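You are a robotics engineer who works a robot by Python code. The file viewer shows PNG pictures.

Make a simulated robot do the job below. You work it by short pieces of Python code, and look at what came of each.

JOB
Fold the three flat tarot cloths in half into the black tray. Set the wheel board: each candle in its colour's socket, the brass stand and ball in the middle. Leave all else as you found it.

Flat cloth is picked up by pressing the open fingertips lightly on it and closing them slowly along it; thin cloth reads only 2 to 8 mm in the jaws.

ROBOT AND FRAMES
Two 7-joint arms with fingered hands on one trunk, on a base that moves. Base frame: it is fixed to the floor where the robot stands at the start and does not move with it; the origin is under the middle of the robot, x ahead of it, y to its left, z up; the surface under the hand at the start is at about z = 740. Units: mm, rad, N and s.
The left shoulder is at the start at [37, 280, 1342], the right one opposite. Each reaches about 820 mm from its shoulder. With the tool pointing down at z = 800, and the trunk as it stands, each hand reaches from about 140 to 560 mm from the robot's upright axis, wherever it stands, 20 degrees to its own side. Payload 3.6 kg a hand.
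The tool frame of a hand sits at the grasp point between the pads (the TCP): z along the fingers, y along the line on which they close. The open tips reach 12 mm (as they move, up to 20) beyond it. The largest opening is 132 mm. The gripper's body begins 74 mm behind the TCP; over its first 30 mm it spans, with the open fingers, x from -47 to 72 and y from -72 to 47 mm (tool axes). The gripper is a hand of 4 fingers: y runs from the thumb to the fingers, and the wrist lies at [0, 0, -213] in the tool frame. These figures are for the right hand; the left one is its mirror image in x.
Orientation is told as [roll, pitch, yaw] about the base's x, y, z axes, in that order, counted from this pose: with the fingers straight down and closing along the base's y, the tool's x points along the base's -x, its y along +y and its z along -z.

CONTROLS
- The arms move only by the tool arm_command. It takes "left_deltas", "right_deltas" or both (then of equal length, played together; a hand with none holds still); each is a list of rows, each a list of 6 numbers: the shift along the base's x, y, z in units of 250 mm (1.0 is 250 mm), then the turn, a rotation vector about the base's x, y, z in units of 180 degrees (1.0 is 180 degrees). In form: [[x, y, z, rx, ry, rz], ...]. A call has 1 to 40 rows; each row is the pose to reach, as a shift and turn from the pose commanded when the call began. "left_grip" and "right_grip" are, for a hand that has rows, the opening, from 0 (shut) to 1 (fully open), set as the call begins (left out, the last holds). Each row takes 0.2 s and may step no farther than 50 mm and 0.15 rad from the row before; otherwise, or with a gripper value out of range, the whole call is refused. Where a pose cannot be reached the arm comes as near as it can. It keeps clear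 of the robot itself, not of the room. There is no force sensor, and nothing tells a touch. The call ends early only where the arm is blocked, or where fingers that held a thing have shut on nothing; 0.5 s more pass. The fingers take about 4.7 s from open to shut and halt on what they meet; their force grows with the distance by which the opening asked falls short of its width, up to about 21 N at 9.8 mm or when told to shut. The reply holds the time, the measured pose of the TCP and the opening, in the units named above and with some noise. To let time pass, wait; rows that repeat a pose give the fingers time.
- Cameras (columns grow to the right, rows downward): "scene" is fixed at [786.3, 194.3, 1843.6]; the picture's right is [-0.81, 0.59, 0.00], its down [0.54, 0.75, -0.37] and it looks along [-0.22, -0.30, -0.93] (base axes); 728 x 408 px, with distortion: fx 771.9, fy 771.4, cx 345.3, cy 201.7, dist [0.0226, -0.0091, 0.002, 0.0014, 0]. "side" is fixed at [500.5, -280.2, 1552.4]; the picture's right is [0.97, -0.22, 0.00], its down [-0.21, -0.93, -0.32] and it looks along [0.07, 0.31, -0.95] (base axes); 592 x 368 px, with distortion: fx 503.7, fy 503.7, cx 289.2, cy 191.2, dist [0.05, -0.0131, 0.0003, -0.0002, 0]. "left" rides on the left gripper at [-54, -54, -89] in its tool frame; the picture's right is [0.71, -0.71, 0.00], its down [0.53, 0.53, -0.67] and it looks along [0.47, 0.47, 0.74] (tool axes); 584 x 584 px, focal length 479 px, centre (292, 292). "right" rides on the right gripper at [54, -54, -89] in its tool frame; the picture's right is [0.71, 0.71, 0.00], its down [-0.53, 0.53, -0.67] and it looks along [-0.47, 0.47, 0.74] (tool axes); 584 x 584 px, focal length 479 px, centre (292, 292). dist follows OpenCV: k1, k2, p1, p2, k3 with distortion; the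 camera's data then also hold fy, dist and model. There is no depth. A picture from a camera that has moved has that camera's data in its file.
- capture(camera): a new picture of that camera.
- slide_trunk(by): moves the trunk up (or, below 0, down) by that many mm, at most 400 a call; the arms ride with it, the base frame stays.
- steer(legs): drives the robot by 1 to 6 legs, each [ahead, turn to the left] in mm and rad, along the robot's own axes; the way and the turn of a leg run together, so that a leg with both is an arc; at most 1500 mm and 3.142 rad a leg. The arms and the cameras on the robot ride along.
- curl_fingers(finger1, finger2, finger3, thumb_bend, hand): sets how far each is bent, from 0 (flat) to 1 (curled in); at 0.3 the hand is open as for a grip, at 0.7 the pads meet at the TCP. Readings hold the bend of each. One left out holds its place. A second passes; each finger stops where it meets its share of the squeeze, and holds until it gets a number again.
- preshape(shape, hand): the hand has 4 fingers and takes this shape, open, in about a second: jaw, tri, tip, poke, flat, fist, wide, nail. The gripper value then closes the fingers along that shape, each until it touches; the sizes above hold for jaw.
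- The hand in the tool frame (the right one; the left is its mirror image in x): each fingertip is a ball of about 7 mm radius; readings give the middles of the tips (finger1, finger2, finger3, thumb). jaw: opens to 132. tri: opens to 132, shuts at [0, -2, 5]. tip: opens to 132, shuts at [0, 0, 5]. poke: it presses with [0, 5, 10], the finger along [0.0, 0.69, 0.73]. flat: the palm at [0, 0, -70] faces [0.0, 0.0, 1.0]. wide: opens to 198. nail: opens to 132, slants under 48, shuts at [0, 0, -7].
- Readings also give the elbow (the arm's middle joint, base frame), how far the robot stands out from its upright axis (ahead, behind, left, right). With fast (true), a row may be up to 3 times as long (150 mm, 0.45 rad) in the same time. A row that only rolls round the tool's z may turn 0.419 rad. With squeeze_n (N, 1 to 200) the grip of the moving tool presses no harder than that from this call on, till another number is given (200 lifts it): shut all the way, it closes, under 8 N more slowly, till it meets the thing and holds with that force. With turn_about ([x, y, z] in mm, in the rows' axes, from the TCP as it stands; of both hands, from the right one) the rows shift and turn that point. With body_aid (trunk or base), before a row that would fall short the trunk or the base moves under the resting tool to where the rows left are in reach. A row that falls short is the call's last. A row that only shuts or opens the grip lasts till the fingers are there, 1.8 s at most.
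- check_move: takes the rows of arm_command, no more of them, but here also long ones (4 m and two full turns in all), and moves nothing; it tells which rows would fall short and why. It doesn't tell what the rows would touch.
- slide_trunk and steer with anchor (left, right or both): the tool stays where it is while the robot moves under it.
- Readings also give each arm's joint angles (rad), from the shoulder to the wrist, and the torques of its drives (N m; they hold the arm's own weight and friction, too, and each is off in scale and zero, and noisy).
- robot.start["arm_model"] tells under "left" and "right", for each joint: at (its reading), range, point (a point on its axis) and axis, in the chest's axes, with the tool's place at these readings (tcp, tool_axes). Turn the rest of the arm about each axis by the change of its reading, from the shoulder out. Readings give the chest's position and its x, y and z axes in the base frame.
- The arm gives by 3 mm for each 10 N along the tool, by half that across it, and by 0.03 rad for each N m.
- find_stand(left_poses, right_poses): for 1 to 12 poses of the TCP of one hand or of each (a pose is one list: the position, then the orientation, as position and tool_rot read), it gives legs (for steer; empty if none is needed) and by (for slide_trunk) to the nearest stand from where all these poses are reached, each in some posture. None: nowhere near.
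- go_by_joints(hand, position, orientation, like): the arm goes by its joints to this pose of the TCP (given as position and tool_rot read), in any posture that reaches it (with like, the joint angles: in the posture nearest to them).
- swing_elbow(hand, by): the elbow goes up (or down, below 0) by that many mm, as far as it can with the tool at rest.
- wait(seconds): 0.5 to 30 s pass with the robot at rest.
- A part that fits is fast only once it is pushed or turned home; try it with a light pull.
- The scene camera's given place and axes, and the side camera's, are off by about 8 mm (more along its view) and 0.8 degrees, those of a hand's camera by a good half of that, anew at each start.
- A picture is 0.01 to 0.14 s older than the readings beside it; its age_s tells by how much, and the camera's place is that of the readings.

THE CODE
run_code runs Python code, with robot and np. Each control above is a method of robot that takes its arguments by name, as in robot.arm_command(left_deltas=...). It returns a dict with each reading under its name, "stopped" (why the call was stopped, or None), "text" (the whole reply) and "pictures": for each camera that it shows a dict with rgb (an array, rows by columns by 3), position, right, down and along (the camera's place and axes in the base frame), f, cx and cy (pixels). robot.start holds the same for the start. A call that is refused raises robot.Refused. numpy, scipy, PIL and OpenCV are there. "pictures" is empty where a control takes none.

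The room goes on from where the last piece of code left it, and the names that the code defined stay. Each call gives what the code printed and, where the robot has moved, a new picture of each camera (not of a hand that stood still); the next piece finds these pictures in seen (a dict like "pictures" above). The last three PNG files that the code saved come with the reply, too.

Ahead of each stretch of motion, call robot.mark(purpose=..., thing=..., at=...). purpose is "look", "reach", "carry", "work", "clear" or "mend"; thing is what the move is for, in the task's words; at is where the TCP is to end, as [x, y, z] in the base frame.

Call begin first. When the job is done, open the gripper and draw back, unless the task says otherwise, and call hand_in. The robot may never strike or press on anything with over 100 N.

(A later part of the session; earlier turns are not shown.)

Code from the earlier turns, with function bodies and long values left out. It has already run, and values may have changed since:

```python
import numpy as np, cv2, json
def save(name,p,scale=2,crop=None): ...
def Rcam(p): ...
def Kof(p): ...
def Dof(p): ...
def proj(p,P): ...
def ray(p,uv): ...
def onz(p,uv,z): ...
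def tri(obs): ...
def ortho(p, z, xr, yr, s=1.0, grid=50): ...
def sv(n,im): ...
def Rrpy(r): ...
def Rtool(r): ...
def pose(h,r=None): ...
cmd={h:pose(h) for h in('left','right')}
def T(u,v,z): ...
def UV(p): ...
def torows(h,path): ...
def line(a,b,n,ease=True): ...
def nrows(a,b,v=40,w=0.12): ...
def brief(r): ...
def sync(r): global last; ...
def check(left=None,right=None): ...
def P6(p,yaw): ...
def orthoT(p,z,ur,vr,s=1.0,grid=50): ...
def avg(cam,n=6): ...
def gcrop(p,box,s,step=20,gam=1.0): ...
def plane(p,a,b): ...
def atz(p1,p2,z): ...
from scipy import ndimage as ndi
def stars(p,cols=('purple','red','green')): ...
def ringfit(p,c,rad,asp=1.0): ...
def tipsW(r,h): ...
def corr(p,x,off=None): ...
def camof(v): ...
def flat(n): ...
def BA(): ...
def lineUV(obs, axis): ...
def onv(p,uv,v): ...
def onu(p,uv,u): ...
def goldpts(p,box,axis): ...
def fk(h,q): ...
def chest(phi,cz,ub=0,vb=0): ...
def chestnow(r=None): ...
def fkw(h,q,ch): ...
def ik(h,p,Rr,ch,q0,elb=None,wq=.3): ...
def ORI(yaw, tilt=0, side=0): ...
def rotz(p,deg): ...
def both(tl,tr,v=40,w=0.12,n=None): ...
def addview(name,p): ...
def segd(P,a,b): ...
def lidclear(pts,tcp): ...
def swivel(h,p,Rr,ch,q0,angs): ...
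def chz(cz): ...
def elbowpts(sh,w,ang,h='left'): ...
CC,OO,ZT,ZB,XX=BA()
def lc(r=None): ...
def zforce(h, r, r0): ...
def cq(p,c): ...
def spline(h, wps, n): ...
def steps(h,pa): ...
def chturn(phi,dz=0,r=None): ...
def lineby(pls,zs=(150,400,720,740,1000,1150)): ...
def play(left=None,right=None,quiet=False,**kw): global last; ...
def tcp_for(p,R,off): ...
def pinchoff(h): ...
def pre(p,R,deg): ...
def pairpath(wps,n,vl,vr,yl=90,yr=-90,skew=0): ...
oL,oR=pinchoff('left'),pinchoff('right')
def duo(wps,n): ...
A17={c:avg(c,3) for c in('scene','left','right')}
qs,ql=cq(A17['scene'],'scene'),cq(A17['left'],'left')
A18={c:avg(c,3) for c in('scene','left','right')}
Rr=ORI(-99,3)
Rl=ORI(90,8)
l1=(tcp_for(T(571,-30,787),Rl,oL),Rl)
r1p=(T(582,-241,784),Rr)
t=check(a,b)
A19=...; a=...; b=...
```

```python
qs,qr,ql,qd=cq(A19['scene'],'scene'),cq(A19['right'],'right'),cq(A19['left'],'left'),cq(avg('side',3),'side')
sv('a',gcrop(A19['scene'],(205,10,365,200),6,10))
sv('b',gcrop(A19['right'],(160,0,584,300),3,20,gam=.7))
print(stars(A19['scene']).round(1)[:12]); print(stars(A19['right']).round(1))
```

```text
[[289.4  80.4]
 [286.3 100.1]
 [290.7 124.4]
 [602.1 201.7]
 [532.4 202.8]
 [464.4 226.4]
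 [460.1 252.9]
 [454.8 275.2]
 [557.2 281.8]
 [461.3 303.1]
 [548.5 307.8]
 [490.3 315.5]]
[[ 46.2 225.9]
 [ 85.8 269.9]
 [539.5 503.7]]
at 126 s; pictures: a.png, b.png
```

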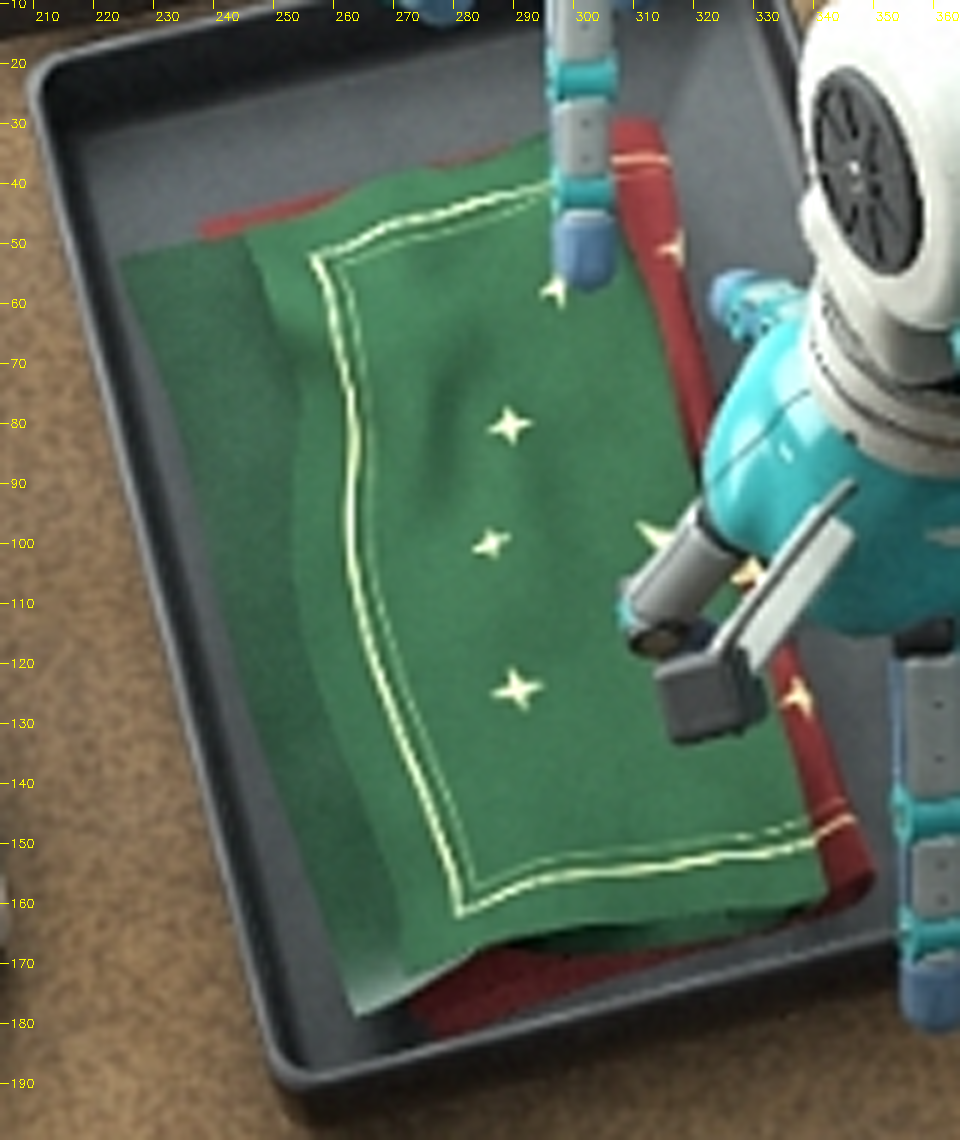

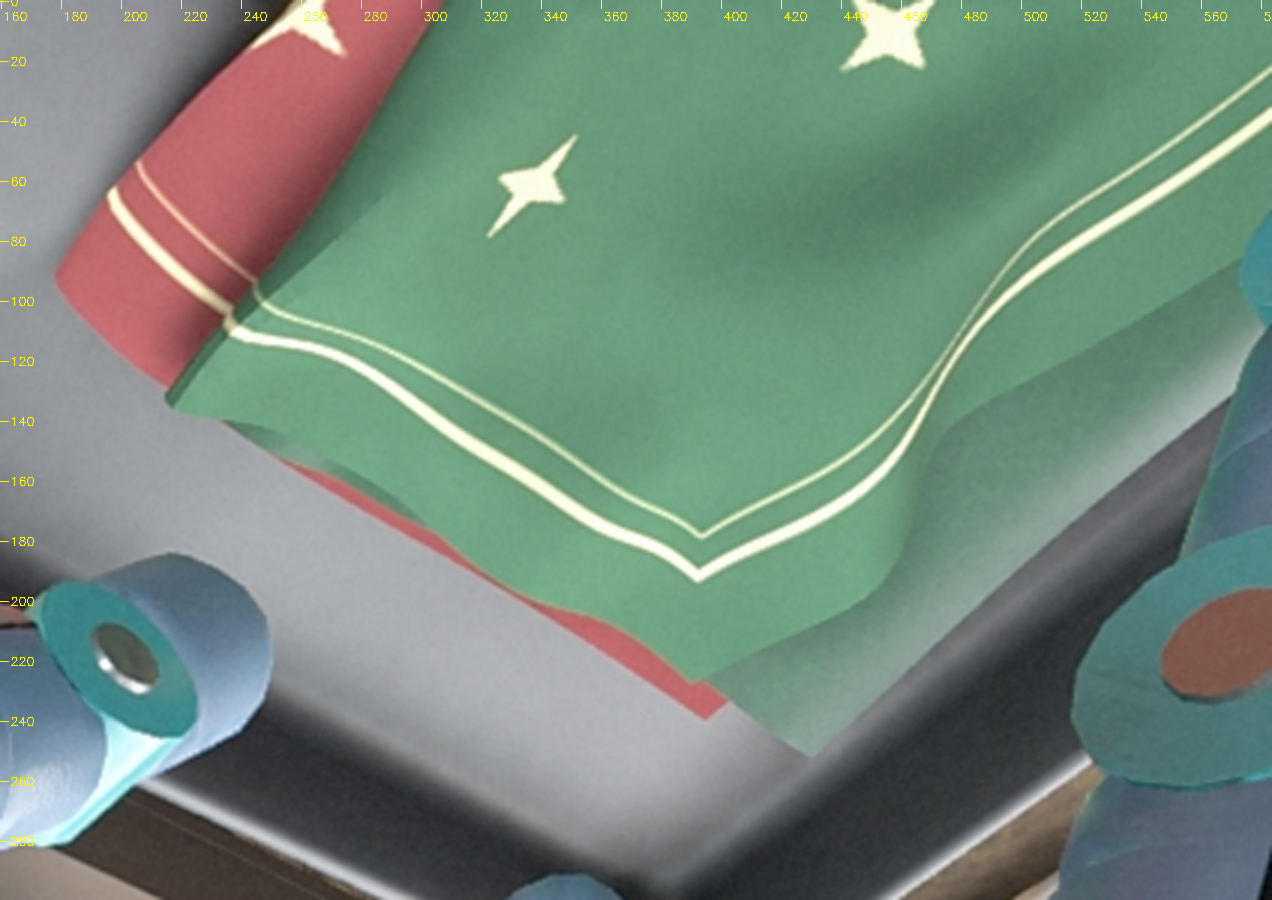

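```python
for n,a,b in(('gold corner',(257,52.3),(392.3,191.5)),('top corner',(245,48.5),(390.5,227)),('bottom corner',(224,52.5),(430,252)),('red corner',(237.5,46.5),(394.5,239.5)),('star1',(297,58),(337,61)),('star2',(289.4,80.4),(455,10))):
    X,e=tri([(qs,a),(qr,b)]); print(n,UV(X),e)
```

```text
gold corner [ 643.68 -236.17  752.88] [0.7, 0.7]
top corner [ 661.59 -251.3   749.69] [1.6, 1.6]
bottom corner [ 696.4  -252.13  747.48] [0.2, 0.2]
red corner [ 672.54 -257.84  747.75] [0.2, 0.2]
star1 [ 582.22 -210.68  750.48] [0.6, 0.6]
star2 [ 603.22 -171.55  751.66] [0.3, 0.3]
at 126 s; pictures: none, as the robot has not moved
```

```python
sv('a',orthoT(qs,ZT,(190,530),(40,380),3,20))
PR=np.array([355.7,99.])
b=spline('right',[(.3,T(440,-215,835),ORI(-92,3)),(.8,T(365,55,790),ORI(-90.5)),(1,T(*PR,768),ORI(-90.5))],16)
a=spline('left',[(.4,T(560,-28,905),ORI(90,22)),(1,T(560,-28,905),ORI(90,22))],16)
print(steps('right',b),check(a,b))
```

```text
(np.float64(51.4), 0.023) every row is in reach
left fingertips at the last pose, as now bent (base frame): [[540.0, -150.0, 913.0], [487.0, -233.0, 892.0], [466.0, -328.0, 914.0], [528.0, -249.0, 909.0]]
right fingertips at the last pose, as now bent (base frame): [[401.0, 39.0, 773.0], [387.0, -53.0, 764.0], [329.0, -133.0, 777.0], [345.0, -35.0, 764.0]]
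at 126 s; pictures: scene, side, a.png
```

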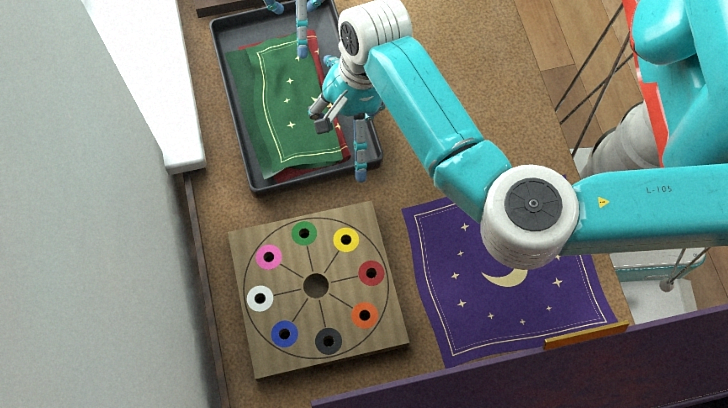

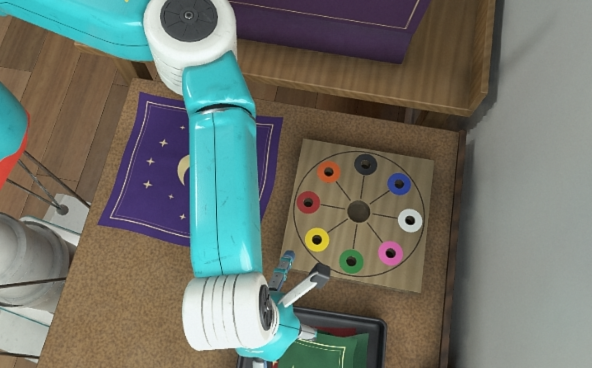

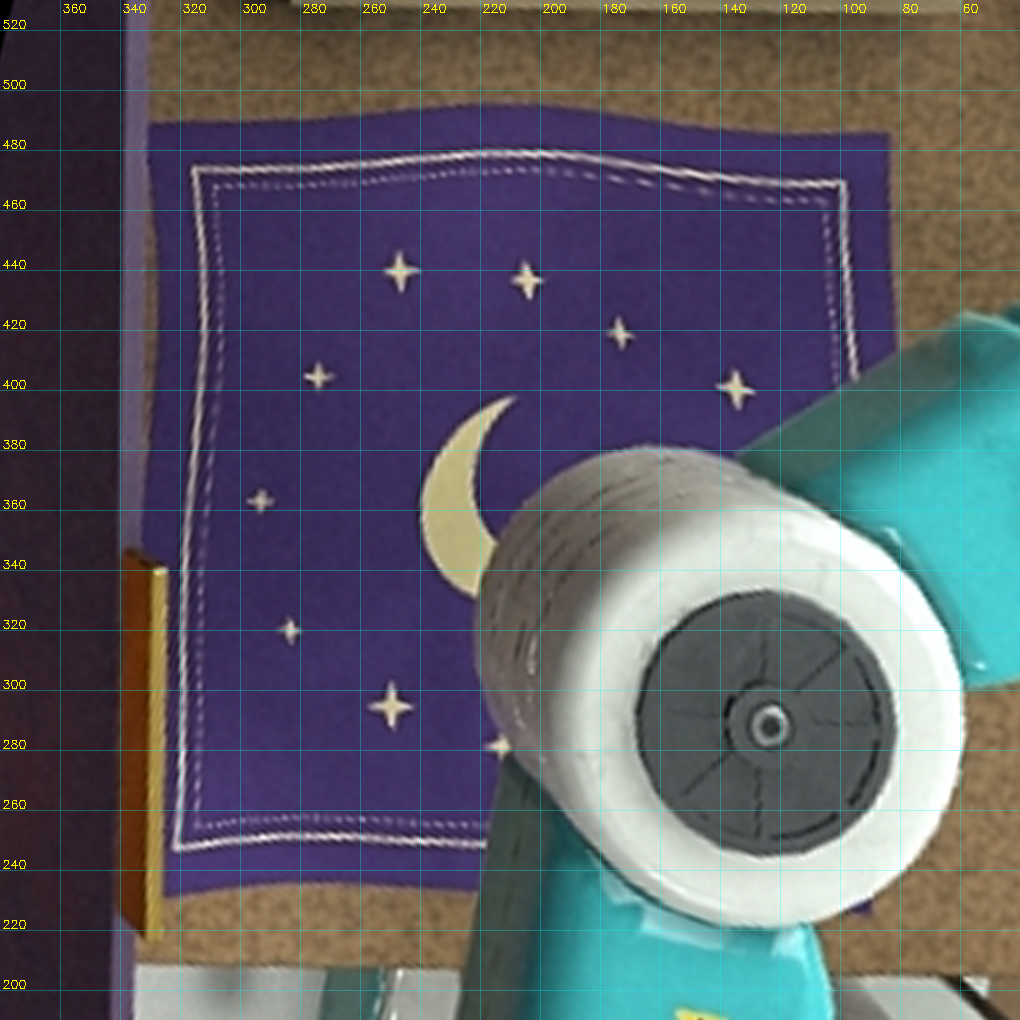

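```python
PR=np.array([355.7,101.])
robot.mark(purpose="reach",thing="purple tarot cloth",at=list(T(*PR,753)))
b=spline('right',[(.3,T(440,-215,830),ORI(-92,3)),(.62,T(368,-20,785),ORI(-90.5)),(.88,T(*PR,768),ORI(-90.5)),(1,T(*PR,753),ORI(-90.5))],22)
a=spline('left',[(.4,T(560,-28,910),ORI(90,22)),(1,T(560,-28,910),ORI(90,22))],22)
t=check(a,b); print(steps('right',b),t)
if t.startswith('every'):
    r=play(a,b,left_grip=0.35,right_grip=0.35); lc(); print(r['right_fingertips'],r['right_joint angles'])
    A20=avg('right',2); sv('a',orthoT(cq(A20,'right'),ZT,(220,500),(20,220),3,20))
```

```text
(np.float64(42.1), 0.017) every row is in reach
left fingertips at the last pose, as now bent (base frame): [[540.0, -150.0, 918.0], [487.0, -233.0, 897.0], [466.0, -328.0, 919.0], [528.0, -249.0, 914.0]]
right fingertips at the last pose, as now bent (base frame): [[402.0, 40.0, 758.0], [388.0, -52.0, 749.0], [329.0, -131.0, 762.0], [346.0, -34.0, 749.0]]
t 130.4 stopped None base [9.7, 28.6, -0.568] chest [20.6, 20.9, 1076.4]
  left [506.3, -240.7, 910.6] uv [559.87 -28.63 910.6 ] [-0.384, 0.001, 1.176] w 46.4 elb [475.9, 76.9, 1102.9]
  right [366.4, -43.1, 754.8] uv [355.  100.4 754.8] [0.002, 0.002, -1.97] w 47.2 elb [186.9, -270.1, 960.1]
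  lid clear 47 elbow uv [ 410.  253. 1103.] swivel 0 q [1.607, 0.463, -1.253, 1.398, -1.932, 1.536, 1.433]
[[90.2, -0.6, -4.0], [0.4, 29.6, 5.1], [-95.5, 0.1, -9.6], [1.2, -30.4, 5.3]] [1.269, -0.115, -1.194, 1.293, 1.075, -1.648, 1.395]
at 130 s; pictures: scene, right, left, side, a.png
```

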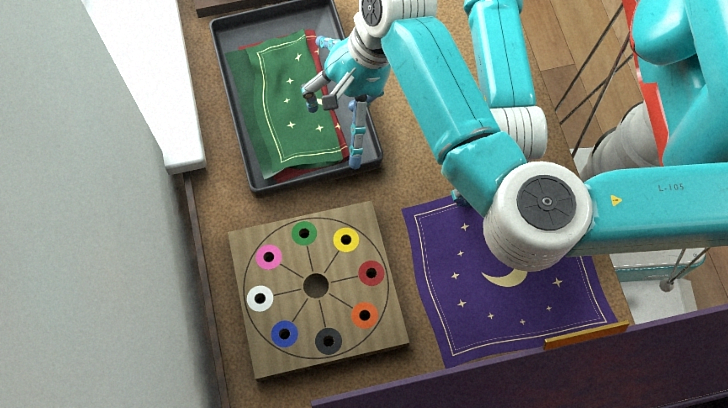

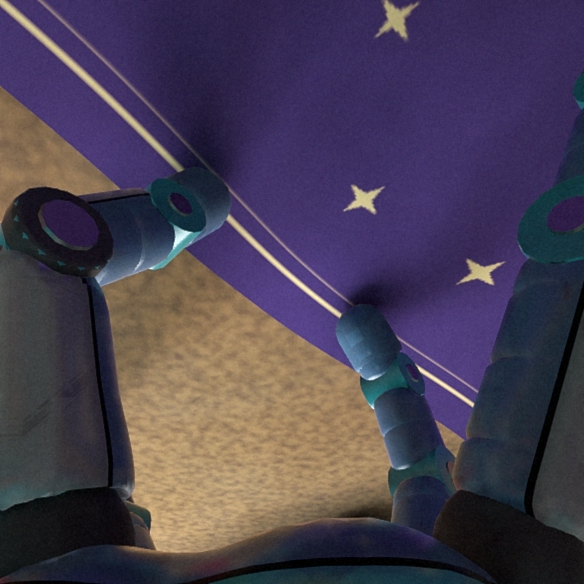

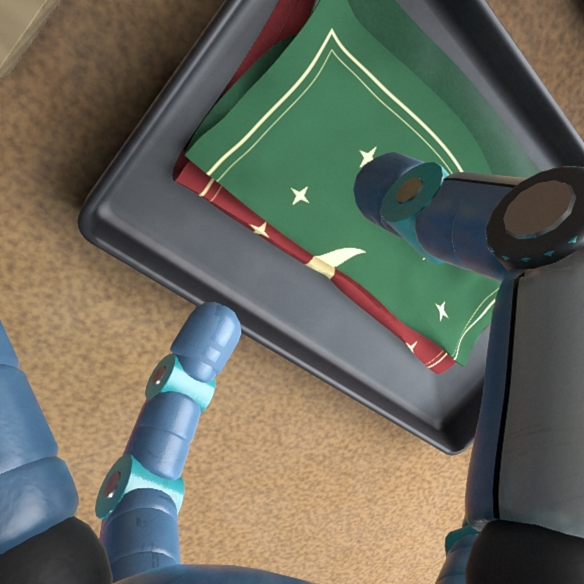

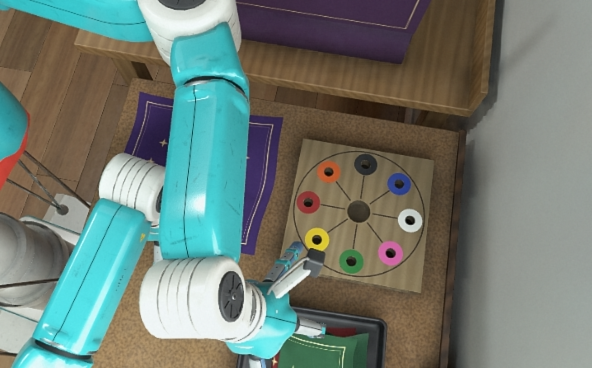

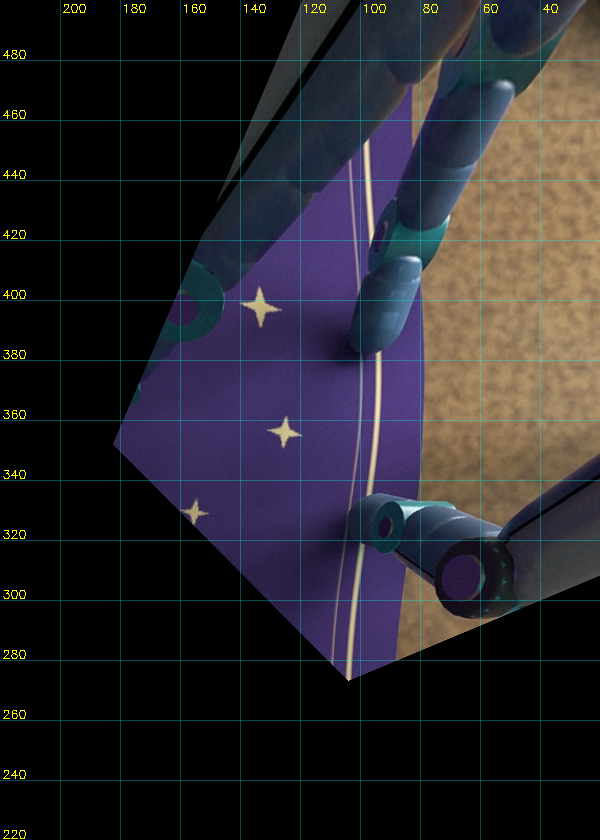

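```python
robot.mark(purpose="carry",thing="purple tarot cloth",at=list(T(346,-243,753)))
def starpos(p,c,R=25):
    x0,y0=int(c[0])-R,int(c[1])-R; g=p['rgb'][y0:y0+2*R,x0:x0+2*R,1].astype(float); w=np.clip(g-(np.median(g)+g.max())/2,0,None)
    cy,cx=ndi.center_of_mass(w); return np.array([x0+cx,y0+cy]),g.max()-np.median(g)
s0=starpos(A20,(363,199)); 
r=play(right=line(cmd['right'],(T(348,30,753),ORI(-90.5)),6),quiet=True)
s1=starpos(robot.capture(camera='right')['pictures']['right'],(363,199)); print(s0,s1,r['right_position'])
if not r['bad'] and np.linalg.norm(s0[0]-s1[0])<15 and s1[1]>40:
    r=play(right=line(cmd['right'],(T(346,-243,753),ORI(-90.5)),14))
A21={c:avg(c,2) for c in('scene','right','left','side')}
sv('a',np.hstack([orthoT(cq(A21['scene'],'scene'),ZT,(190,530),(-300,60),2.4,20),orthoT(cq(A21['right'],'right'),ZT,(190,530),(-330,-130),2.4,20)]))
```

```text
(array([363.2 , 199.15]), np.float64(146.0)) (array([378.76, 186.43]), np.float64(164.0)) [332.5, -104.6, 755.3]
at 132 s; pictures: scene, right, side, a.png
```

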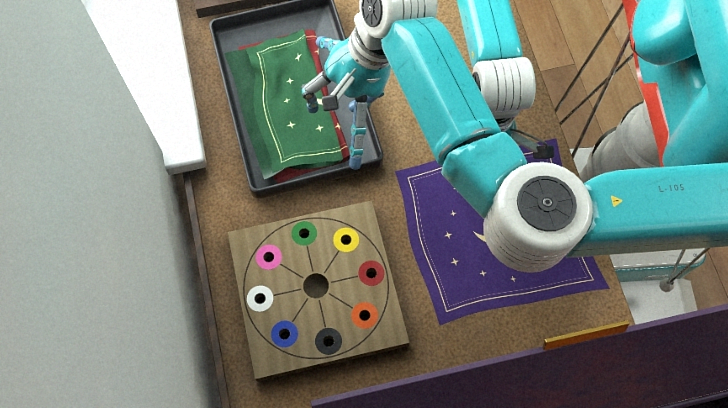

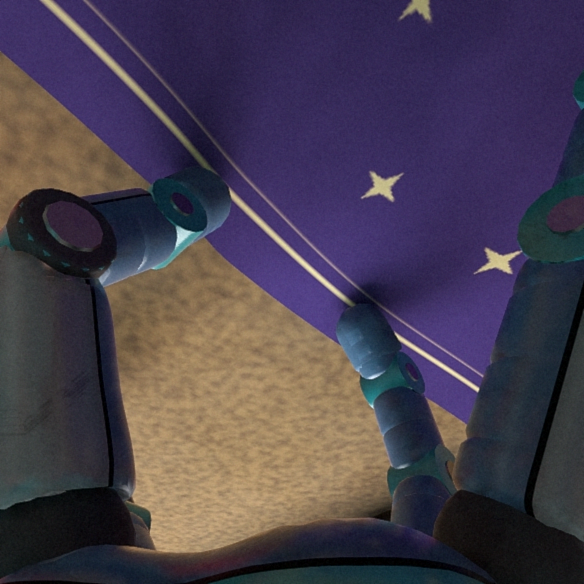

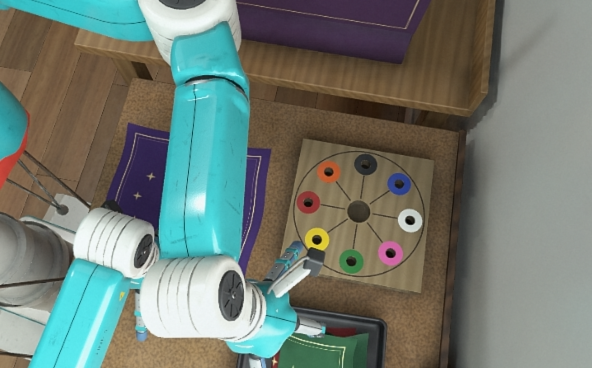

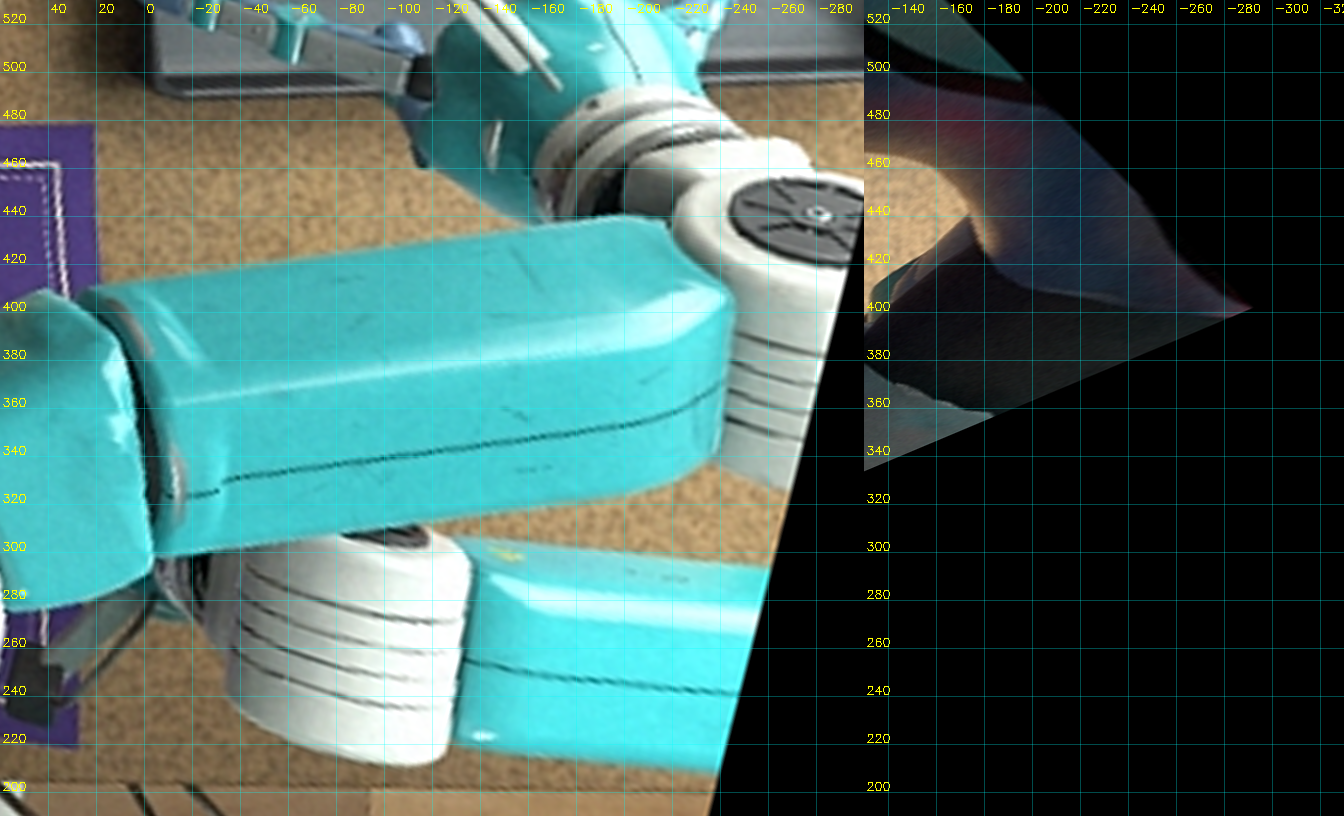

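```python
robot.mark(purpose="work",thing="purple tarot cloth",at=list(T(347,33,751)))
def near_far(p):
    return p
r1p=(T(347.3,32.5,751.5),ORI(-90.5))
r=play(right=line(cmd['right'],r1p,5,False),right_grip=0.15); print(r['right_fingertips'])
A22={c:avg(c,2) for c in('scene','right')}
sv('a',np.hstack([orthoT(cq(A21['scene'],'scene'),ZT,(190,530),(-20,300),2.4,20),orthoT(cq(A22['scene'],'scene'),ZT,(190,530),(-20,300),2.4,20)]))
```

```text
t 134.1 stopped None base [9.7, 28.6, -0.568] chest [20.6, 20.9, 1076.8]
  left [506.5, -240.0, 910.2] uv [559.79 -27.9  910.2 ] [-0.384, 0.001, 1.176] w 46.4 elb [476.0, 77.2, 1102.9]
  right [332.9, -103.8, 754.2] uv [347.28  31.5  754.2 ] [0.003, 0.002, -1.97] w 20.3 elb [163.9, -339.2, 949.9]
[[96.5, -0.8, -10.5], [-0.3, 14.3, 3.9], [-95.5, 0.1, -9.6], [1.1, -16.1, 3.7]]
at 134 s; pictures: scene, right, side, a.png
```

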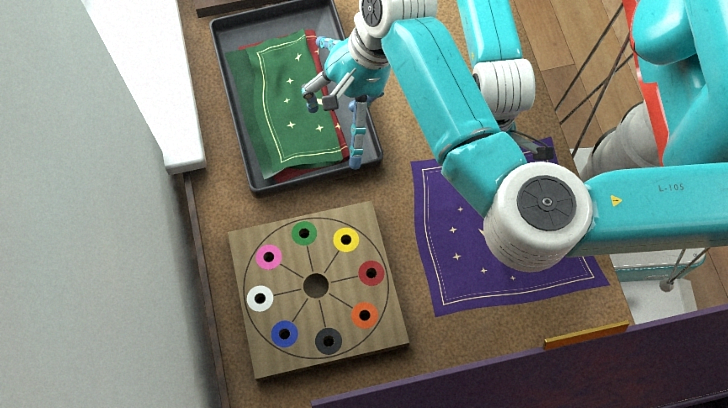

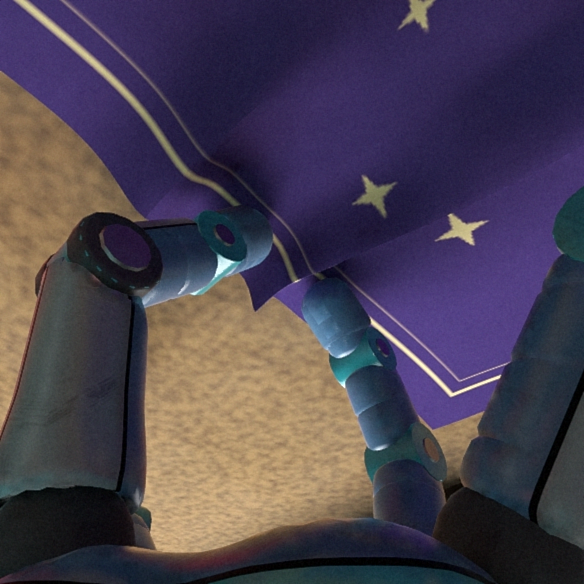

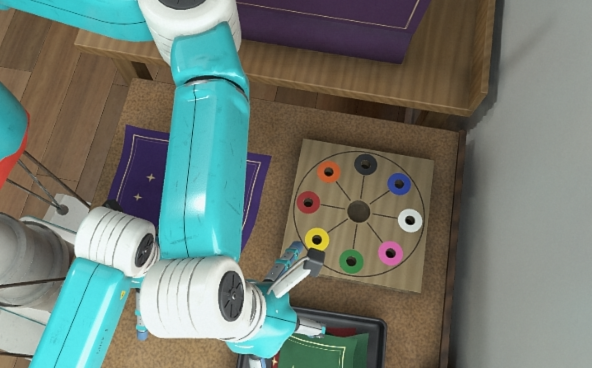

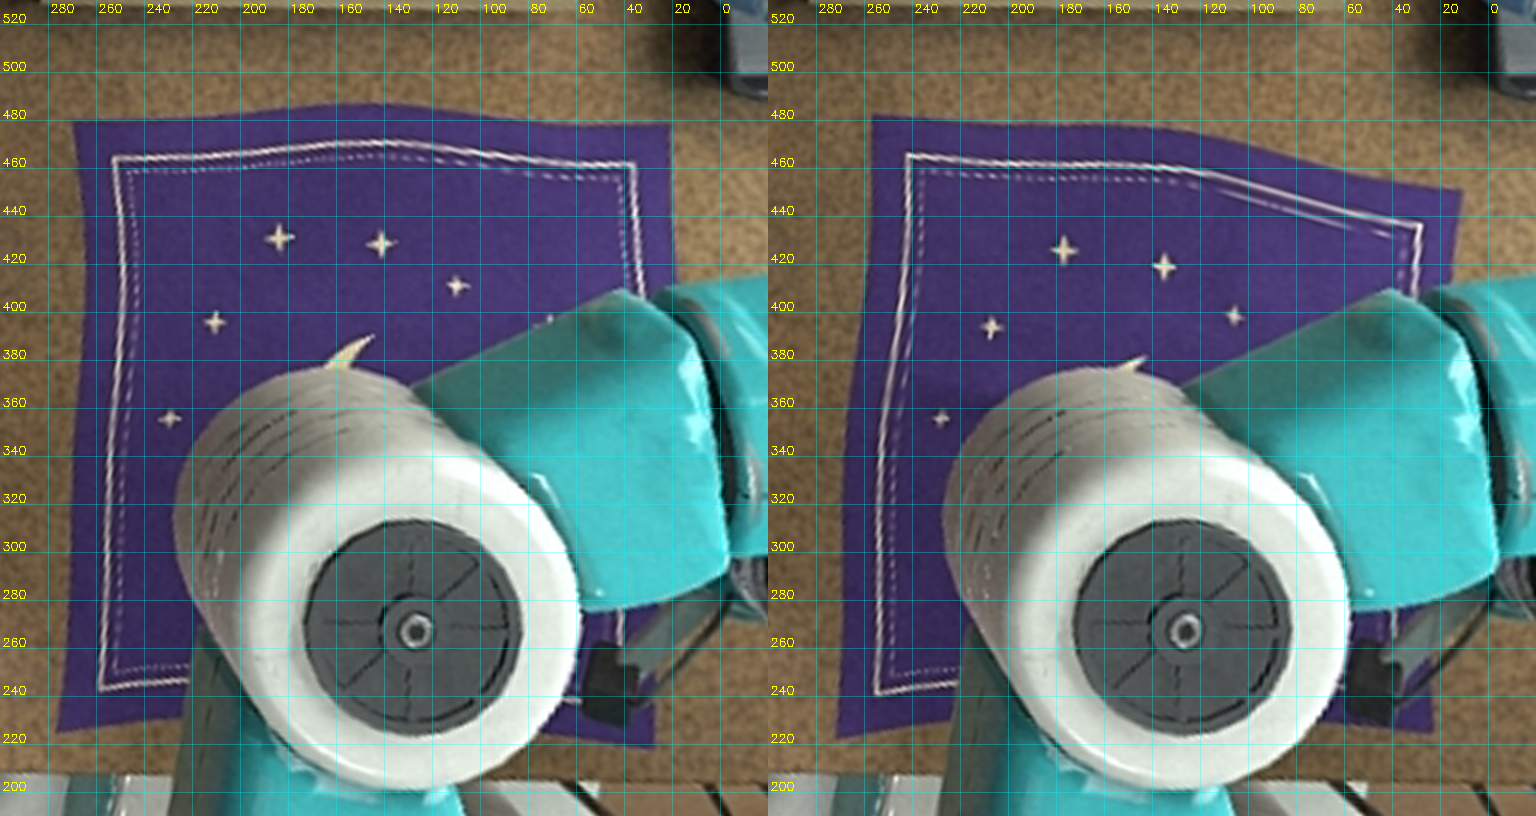

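```python
r1p=(T(350,32.5,751.5),ORI(-90.5))
r=play(right=line(cmd['right'],r1p,3,False)+[r1p]*2,right_grip=0.0); print(r['right_fingertips'])
robot.mark(purpose="carry",thing="purple tarot cloth",at=list(T(348,-243,778)))
r=play(right=line(cmd['right'],(T(349,10,776),ORI(-90.5)),4)); print(r['right_fingertips'])
```

```text
t 136.6 stopped None base [9.7, 28.6, -0.568] chest [20.2, 21.1, 1076.8]
  left [506.2, -239.9, 910.4] uv [559.47 -27.92 910.4 ] [-0.384, 0.001, 1.176] w 46.4 elb [476.0, 77.2, 1102.9]
  right [334.3, -103.5, 753.3] uv [348.46  32.31 753.3 ] [0.0, 0.002, -1.969] w 7.4 elb [164.0, -337.0, 949.8]
[[80.9, 0.5, 2.5], [0.1, 7.5, 2.6], [-78.2, -0.8, 1.1], [-0.2, -4.7, 2.6]]
t 138.6 stopped None base [9.7, 28.6, -0.568] chest [20.6, 20.9, 1076.8]
  left [506.5, -240.0, 910.2] uv [559.79 -27.9  910.2 ] [-0.384, 0.001, 1.176] w 46.4 elb [476.0, 77.2, 1102.9]
  right [325.7, -124.0, 776.3] uv [348.36  10.08 776.3 ] [0.002, 0.0, -1.971] w 7.4 elb [159.0, -359.0, 958.1]
[[75.0, 0.0, 3.3], [0.1, 7.5, 2.6], [-75.4, -0.1, 3.6], [-0.2, -4.7, 2.6]]
at 139 s; pictures: scene, right, side
```

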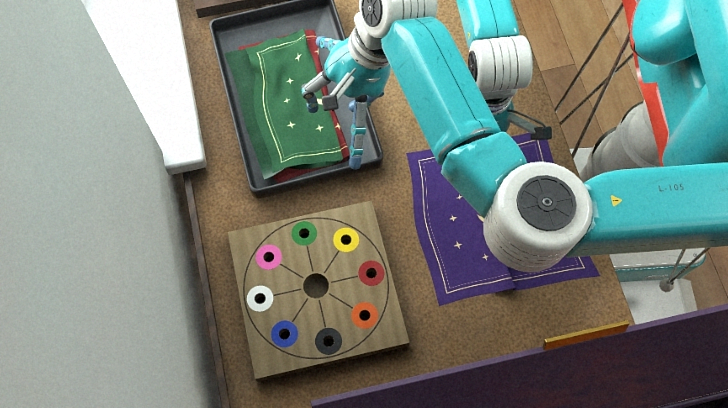

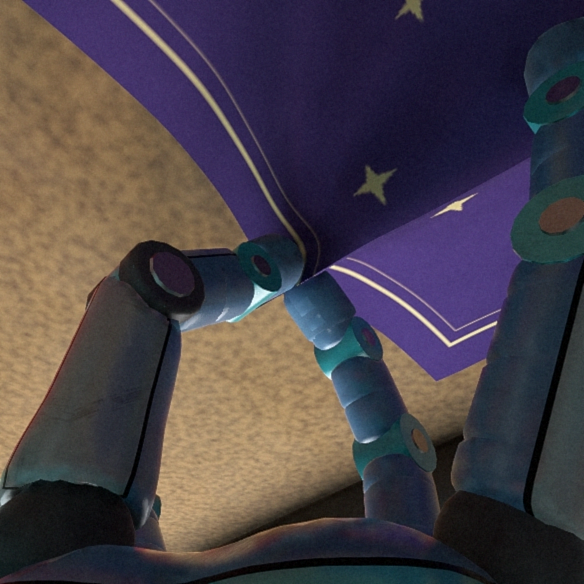

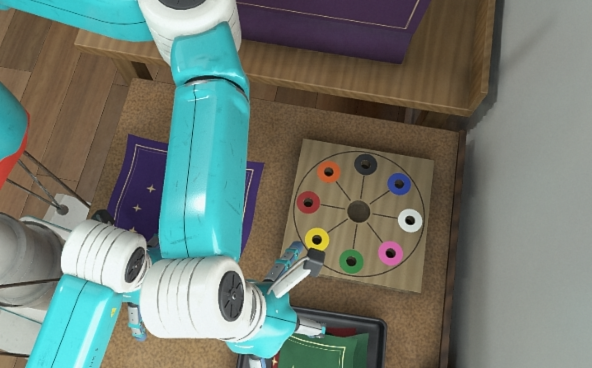

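```python
b=spline('right',[(.7,T(350,-243,776),ORI(-90)),(1,T(350,-243,776),ORI(-90))],22)
a=spline('left',[(.42,T(560,-28,908),ORI(90,22)),(.75,T(420,-20,840),ORI(90,6)),(1,T(352,-24,790),ORI(90))],22)
t=check(a,b); print(steps('right',b),steps('left',a),t)
if t.startswith('every'):
    r=play(a,b); lc()
    A23={c:avg(c,2) for c in('scene','left','side','right')}
    sv('a',np.hstack([orthoT(cq(A23['scene'],'scene'),ZT,(190,530),(-300,60),2.4,20),orthoT(cq(A23['left'],'left'),ZT,(190,530),(-200,60),2.4,20)]))
```

```text
(np.float64(23.7), 0.001) (np.float64(33.3), 0.046) every row is in reach
left fingertips at the last pose, as now bent (base frame): [[352.0, -68.0, 799.0], [288.0, -146.0, 785.0], [279.0, -246.0, 800.0], [343.0, -169.0, 785.0]]
right fingertips at the last pose, as now bent (base frame): [[259.0, -289.0, 773.0], [237.0, -361.0, 774.0], [201.0, -428.0, 772.0], [225.0, -356.0, 774.0]]
t 143.4 stopped None base [9.7, 28.6, -0.568] chest [20.4, 20.9, 1077.3]
  left [315.1, -156.6, 790.5] uv [351.04 -24.1  790.5 ] [0.0, -0.002, 1.178] w 46.4 elb [470.0, 87.0, 1014.0]
  right [229.9, -357.8, 776.5] uv [ 349.32 -242.59  776.5 ] [0.002, 0.002, -1.962] w 7.4 elb [-12.0, -517.9, 984.0]
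  lid clear 49 elbow uv [ 400.  260. 1014.] swivel 8 q [1.347, 0.396, -1.304, 1.82, -1.824, 1.567, 1.843]
at 143 s; pictures: scene, right, left, side, a.png
```

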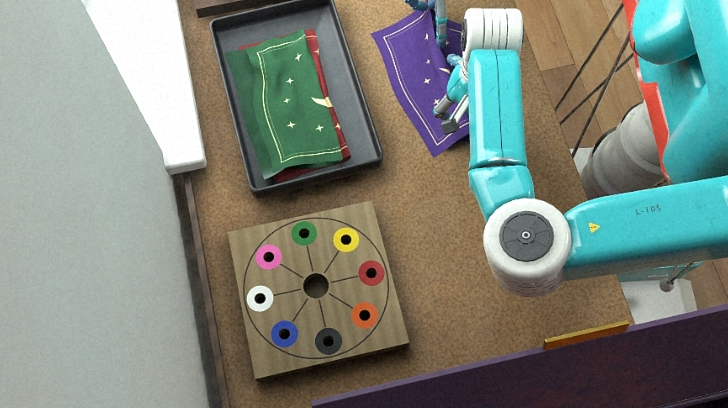

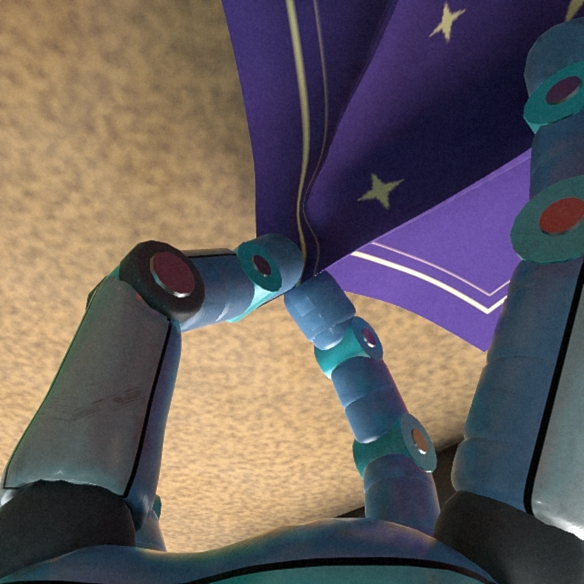

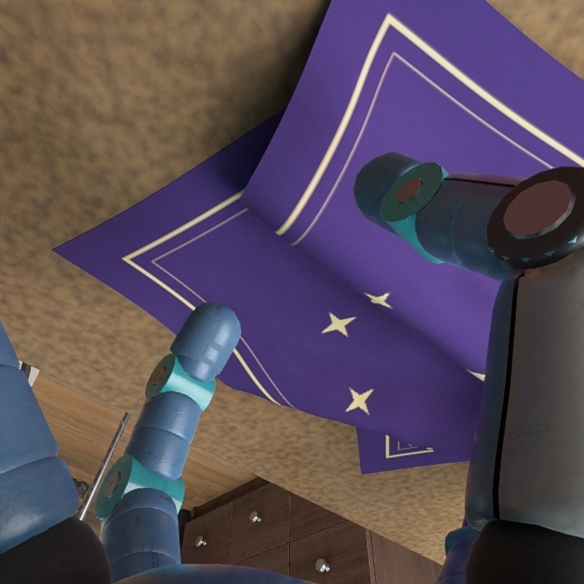

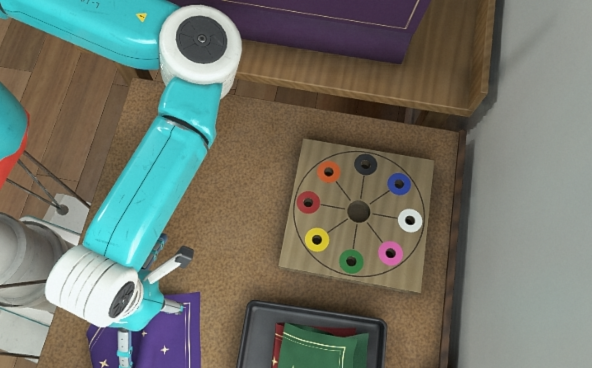

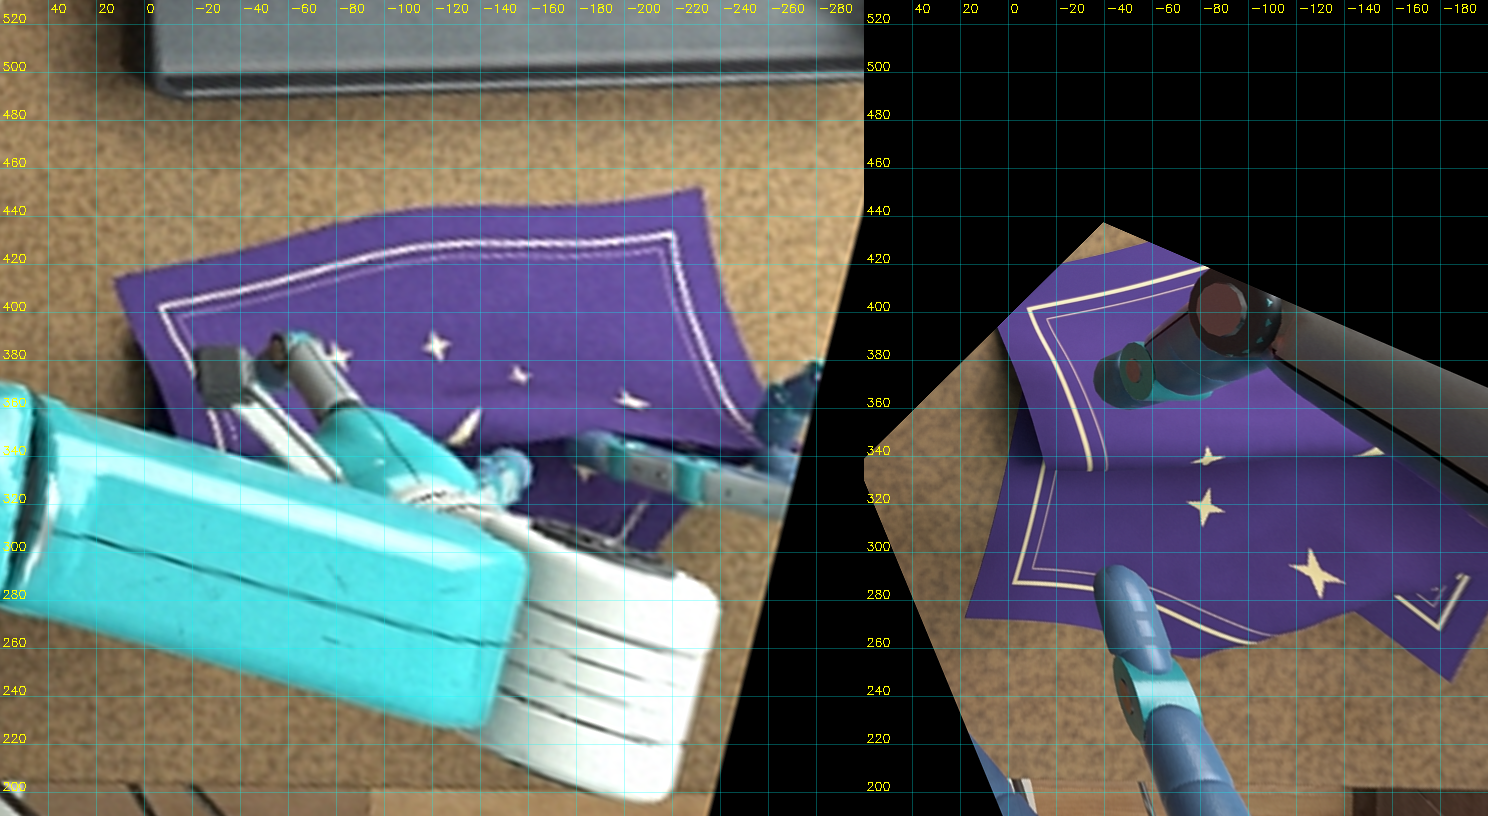

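```python
ql,qs,qd=cq(A23['left'],'left'),cq(A23['scene'],'scene'),cq(A23['side'],'side')
print('cam',UV(ql['position']))
for v in(-2,-5,-8,-11): print(v,onv(ql,[(243,203)],v),onv(ql,[(278,234)],v-16))
print('corners',UV(onz(ql,[(52,249),(283,111)],ZT)),UV(onz(qs,[(434,156)],ZT)))
sv('a',gcrop(A23['left'],(30,0,530,480),2.2,20,gam=.6))
sv('b',gcrop(A23['side'],(70,270,230,368),7,10,gam=.6))
sv('c',gcrop(A23['scene'],(360,0,500,170),6,10,gam=.6))
```

```text
cam [405.27  29.   878.68]
-2 [[358.46  -2.   788.31]] [[352.28 -18.   777.59]]
-5 [[353.93  -5.   779.56]] [[348.9  -21.   771.14]]
-8 [[349.41  -8.   770.81]] [[345.52 -24.   764.69]]
-11 [[344.88 -11.   762.07]] [[342.14 -27.   758.23]]
corners [[273.09  18.06 742.62]
 [365.74  -6.03 742.62]] [[411.99  11.44 742.62]]
at 143 s; pictures: a.png, b.png, c.png
```

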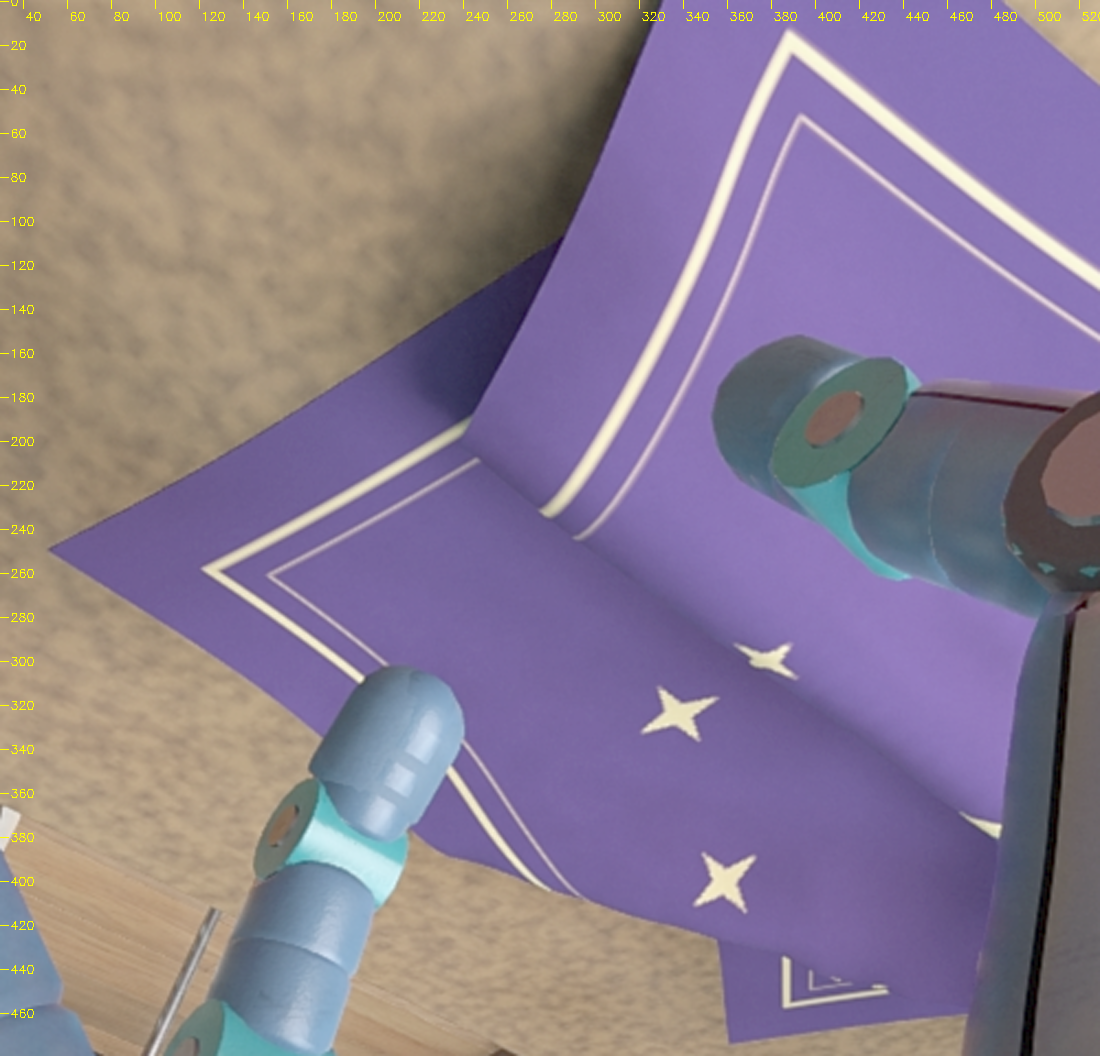

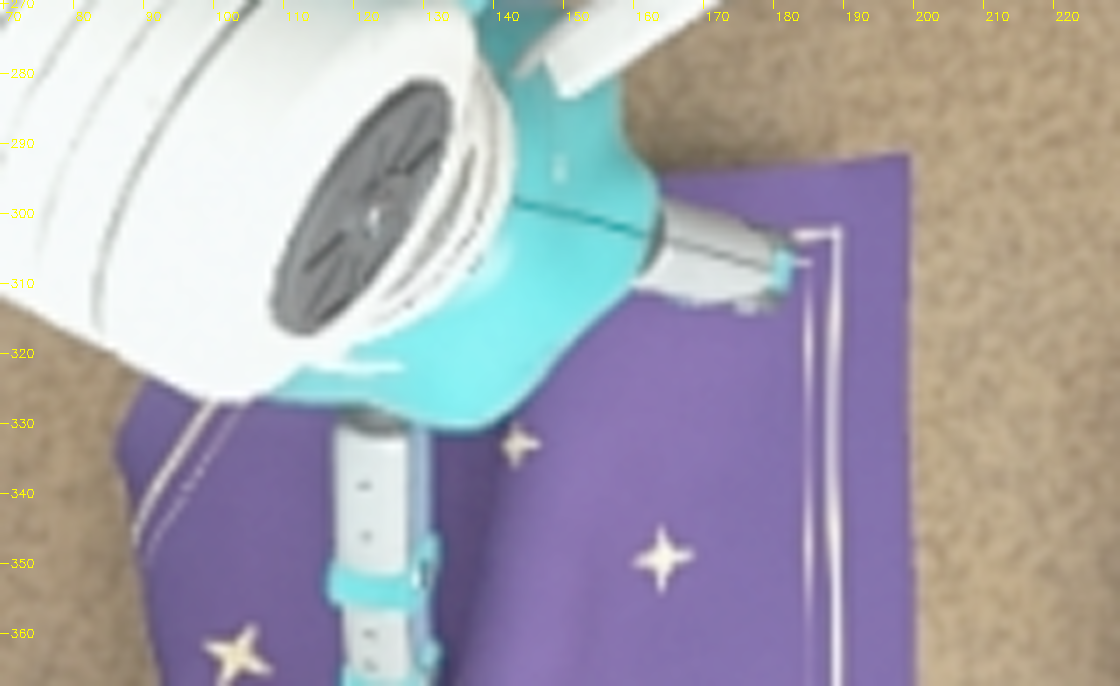

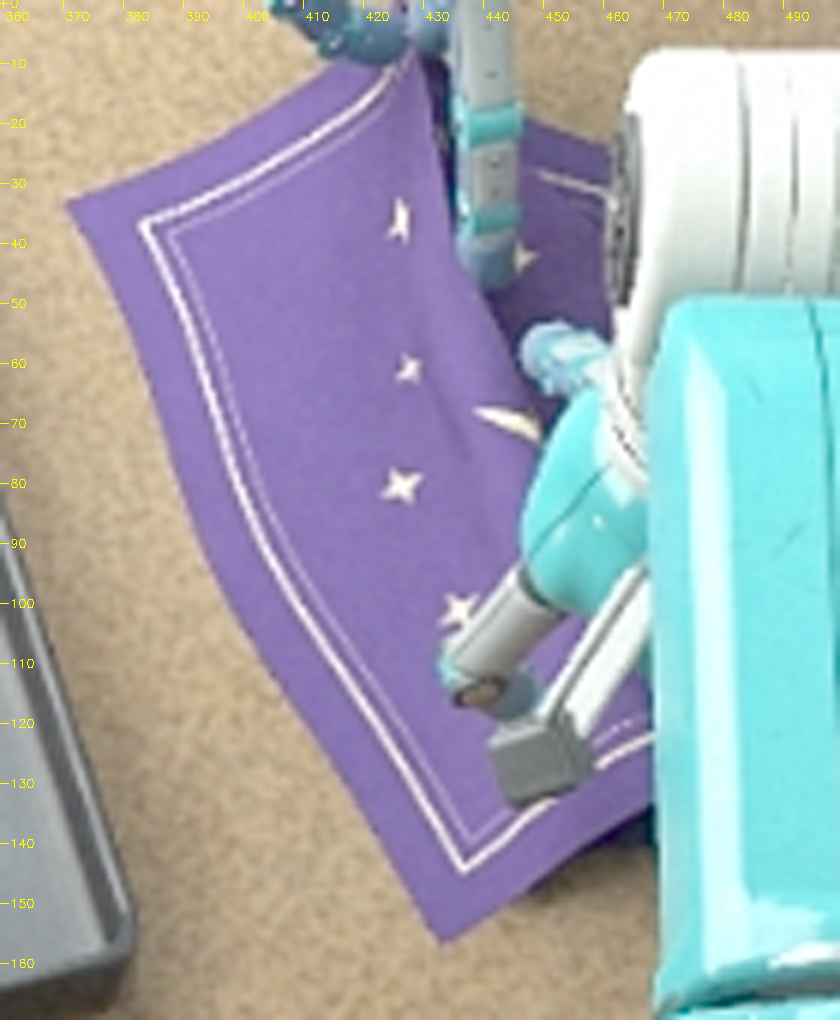

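```python
robot.mark(purpose="mend",thing="purple tarot cloth",at=list(T(352,-9,753)))
O=ORI(90,0,-4)
l1=(T(353,-8,782),O); l2=(T(353,-8,752.3),O)
r=play(line(cmd['left'],l1,7)+line(l1,l2,5),left_grip=0.68); print(r['left_fingertips'])
sv('a',avg('left',1)['rgb'])
if not r['bad']:
    l3=(T(355,-10,752),O)
    r=play(line(l2,l3,9,False),left_grip=1.0); print(r['left_fingertips'])
    A24={c:avg(c,2) for c in('scene','left')}
    sv('b',np.hstack([orthoT(cq(A24['scene'],'scene'),ZT,(190,530),(-300,60),2.4,20),orthoT(cq(A24['left'],'left'),ZT,(190,530),(-200,60),2.4,20)]))
```

```text
t 146.0 stopped None base [9.7, 28.6, -0.568] chest [20.4, 21.1, 1077.4]
  left [322.5, -141.9, 753.6] uv [352.25  -7.68 753.6 ] [0.002, 0.07, 1.176] w 87.8 elb [477.1, 118.9, 989.0]
  right [229.9, -357.6, 776.7] uv [ 349.25 -242.4   776.7 ] [0.002, 0.002, -1.962] w 7.4 elb [-12.0, -517.9, 984.0]
[[-96.1, 1.2, -9.6], [0.1, 50.7, 5.2], [96.0, 0.2, -9.9], [0.1, -51.4, 4.8]]
t 148.5 stopped None base [9.7, 28.6, -0.568] chest [20.4, 21.0, 1077.3]
  left [323.6, -145.0, 752.2] uv [354.46 -10.13 752.2 ] [0.0, 0.07, 1.178] w 131.0 elb [476.1, 117.0, 989.1]
  right [229.8, -357.7, 776.6] uv [ 349.19 -242.53  776.6 ] [0.002, 0.002, -1.962] w 7.4 elb [-12.0, -517.9, 984.0]
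[[-96.1, 1.2, -9.6], [0.6, 72.5, 5.6], [96.0, 0.2, -9.9], [0.1, -73.1, 4.9]]
at 149 s; pictures: scene, left, side, a.png, b.png
```

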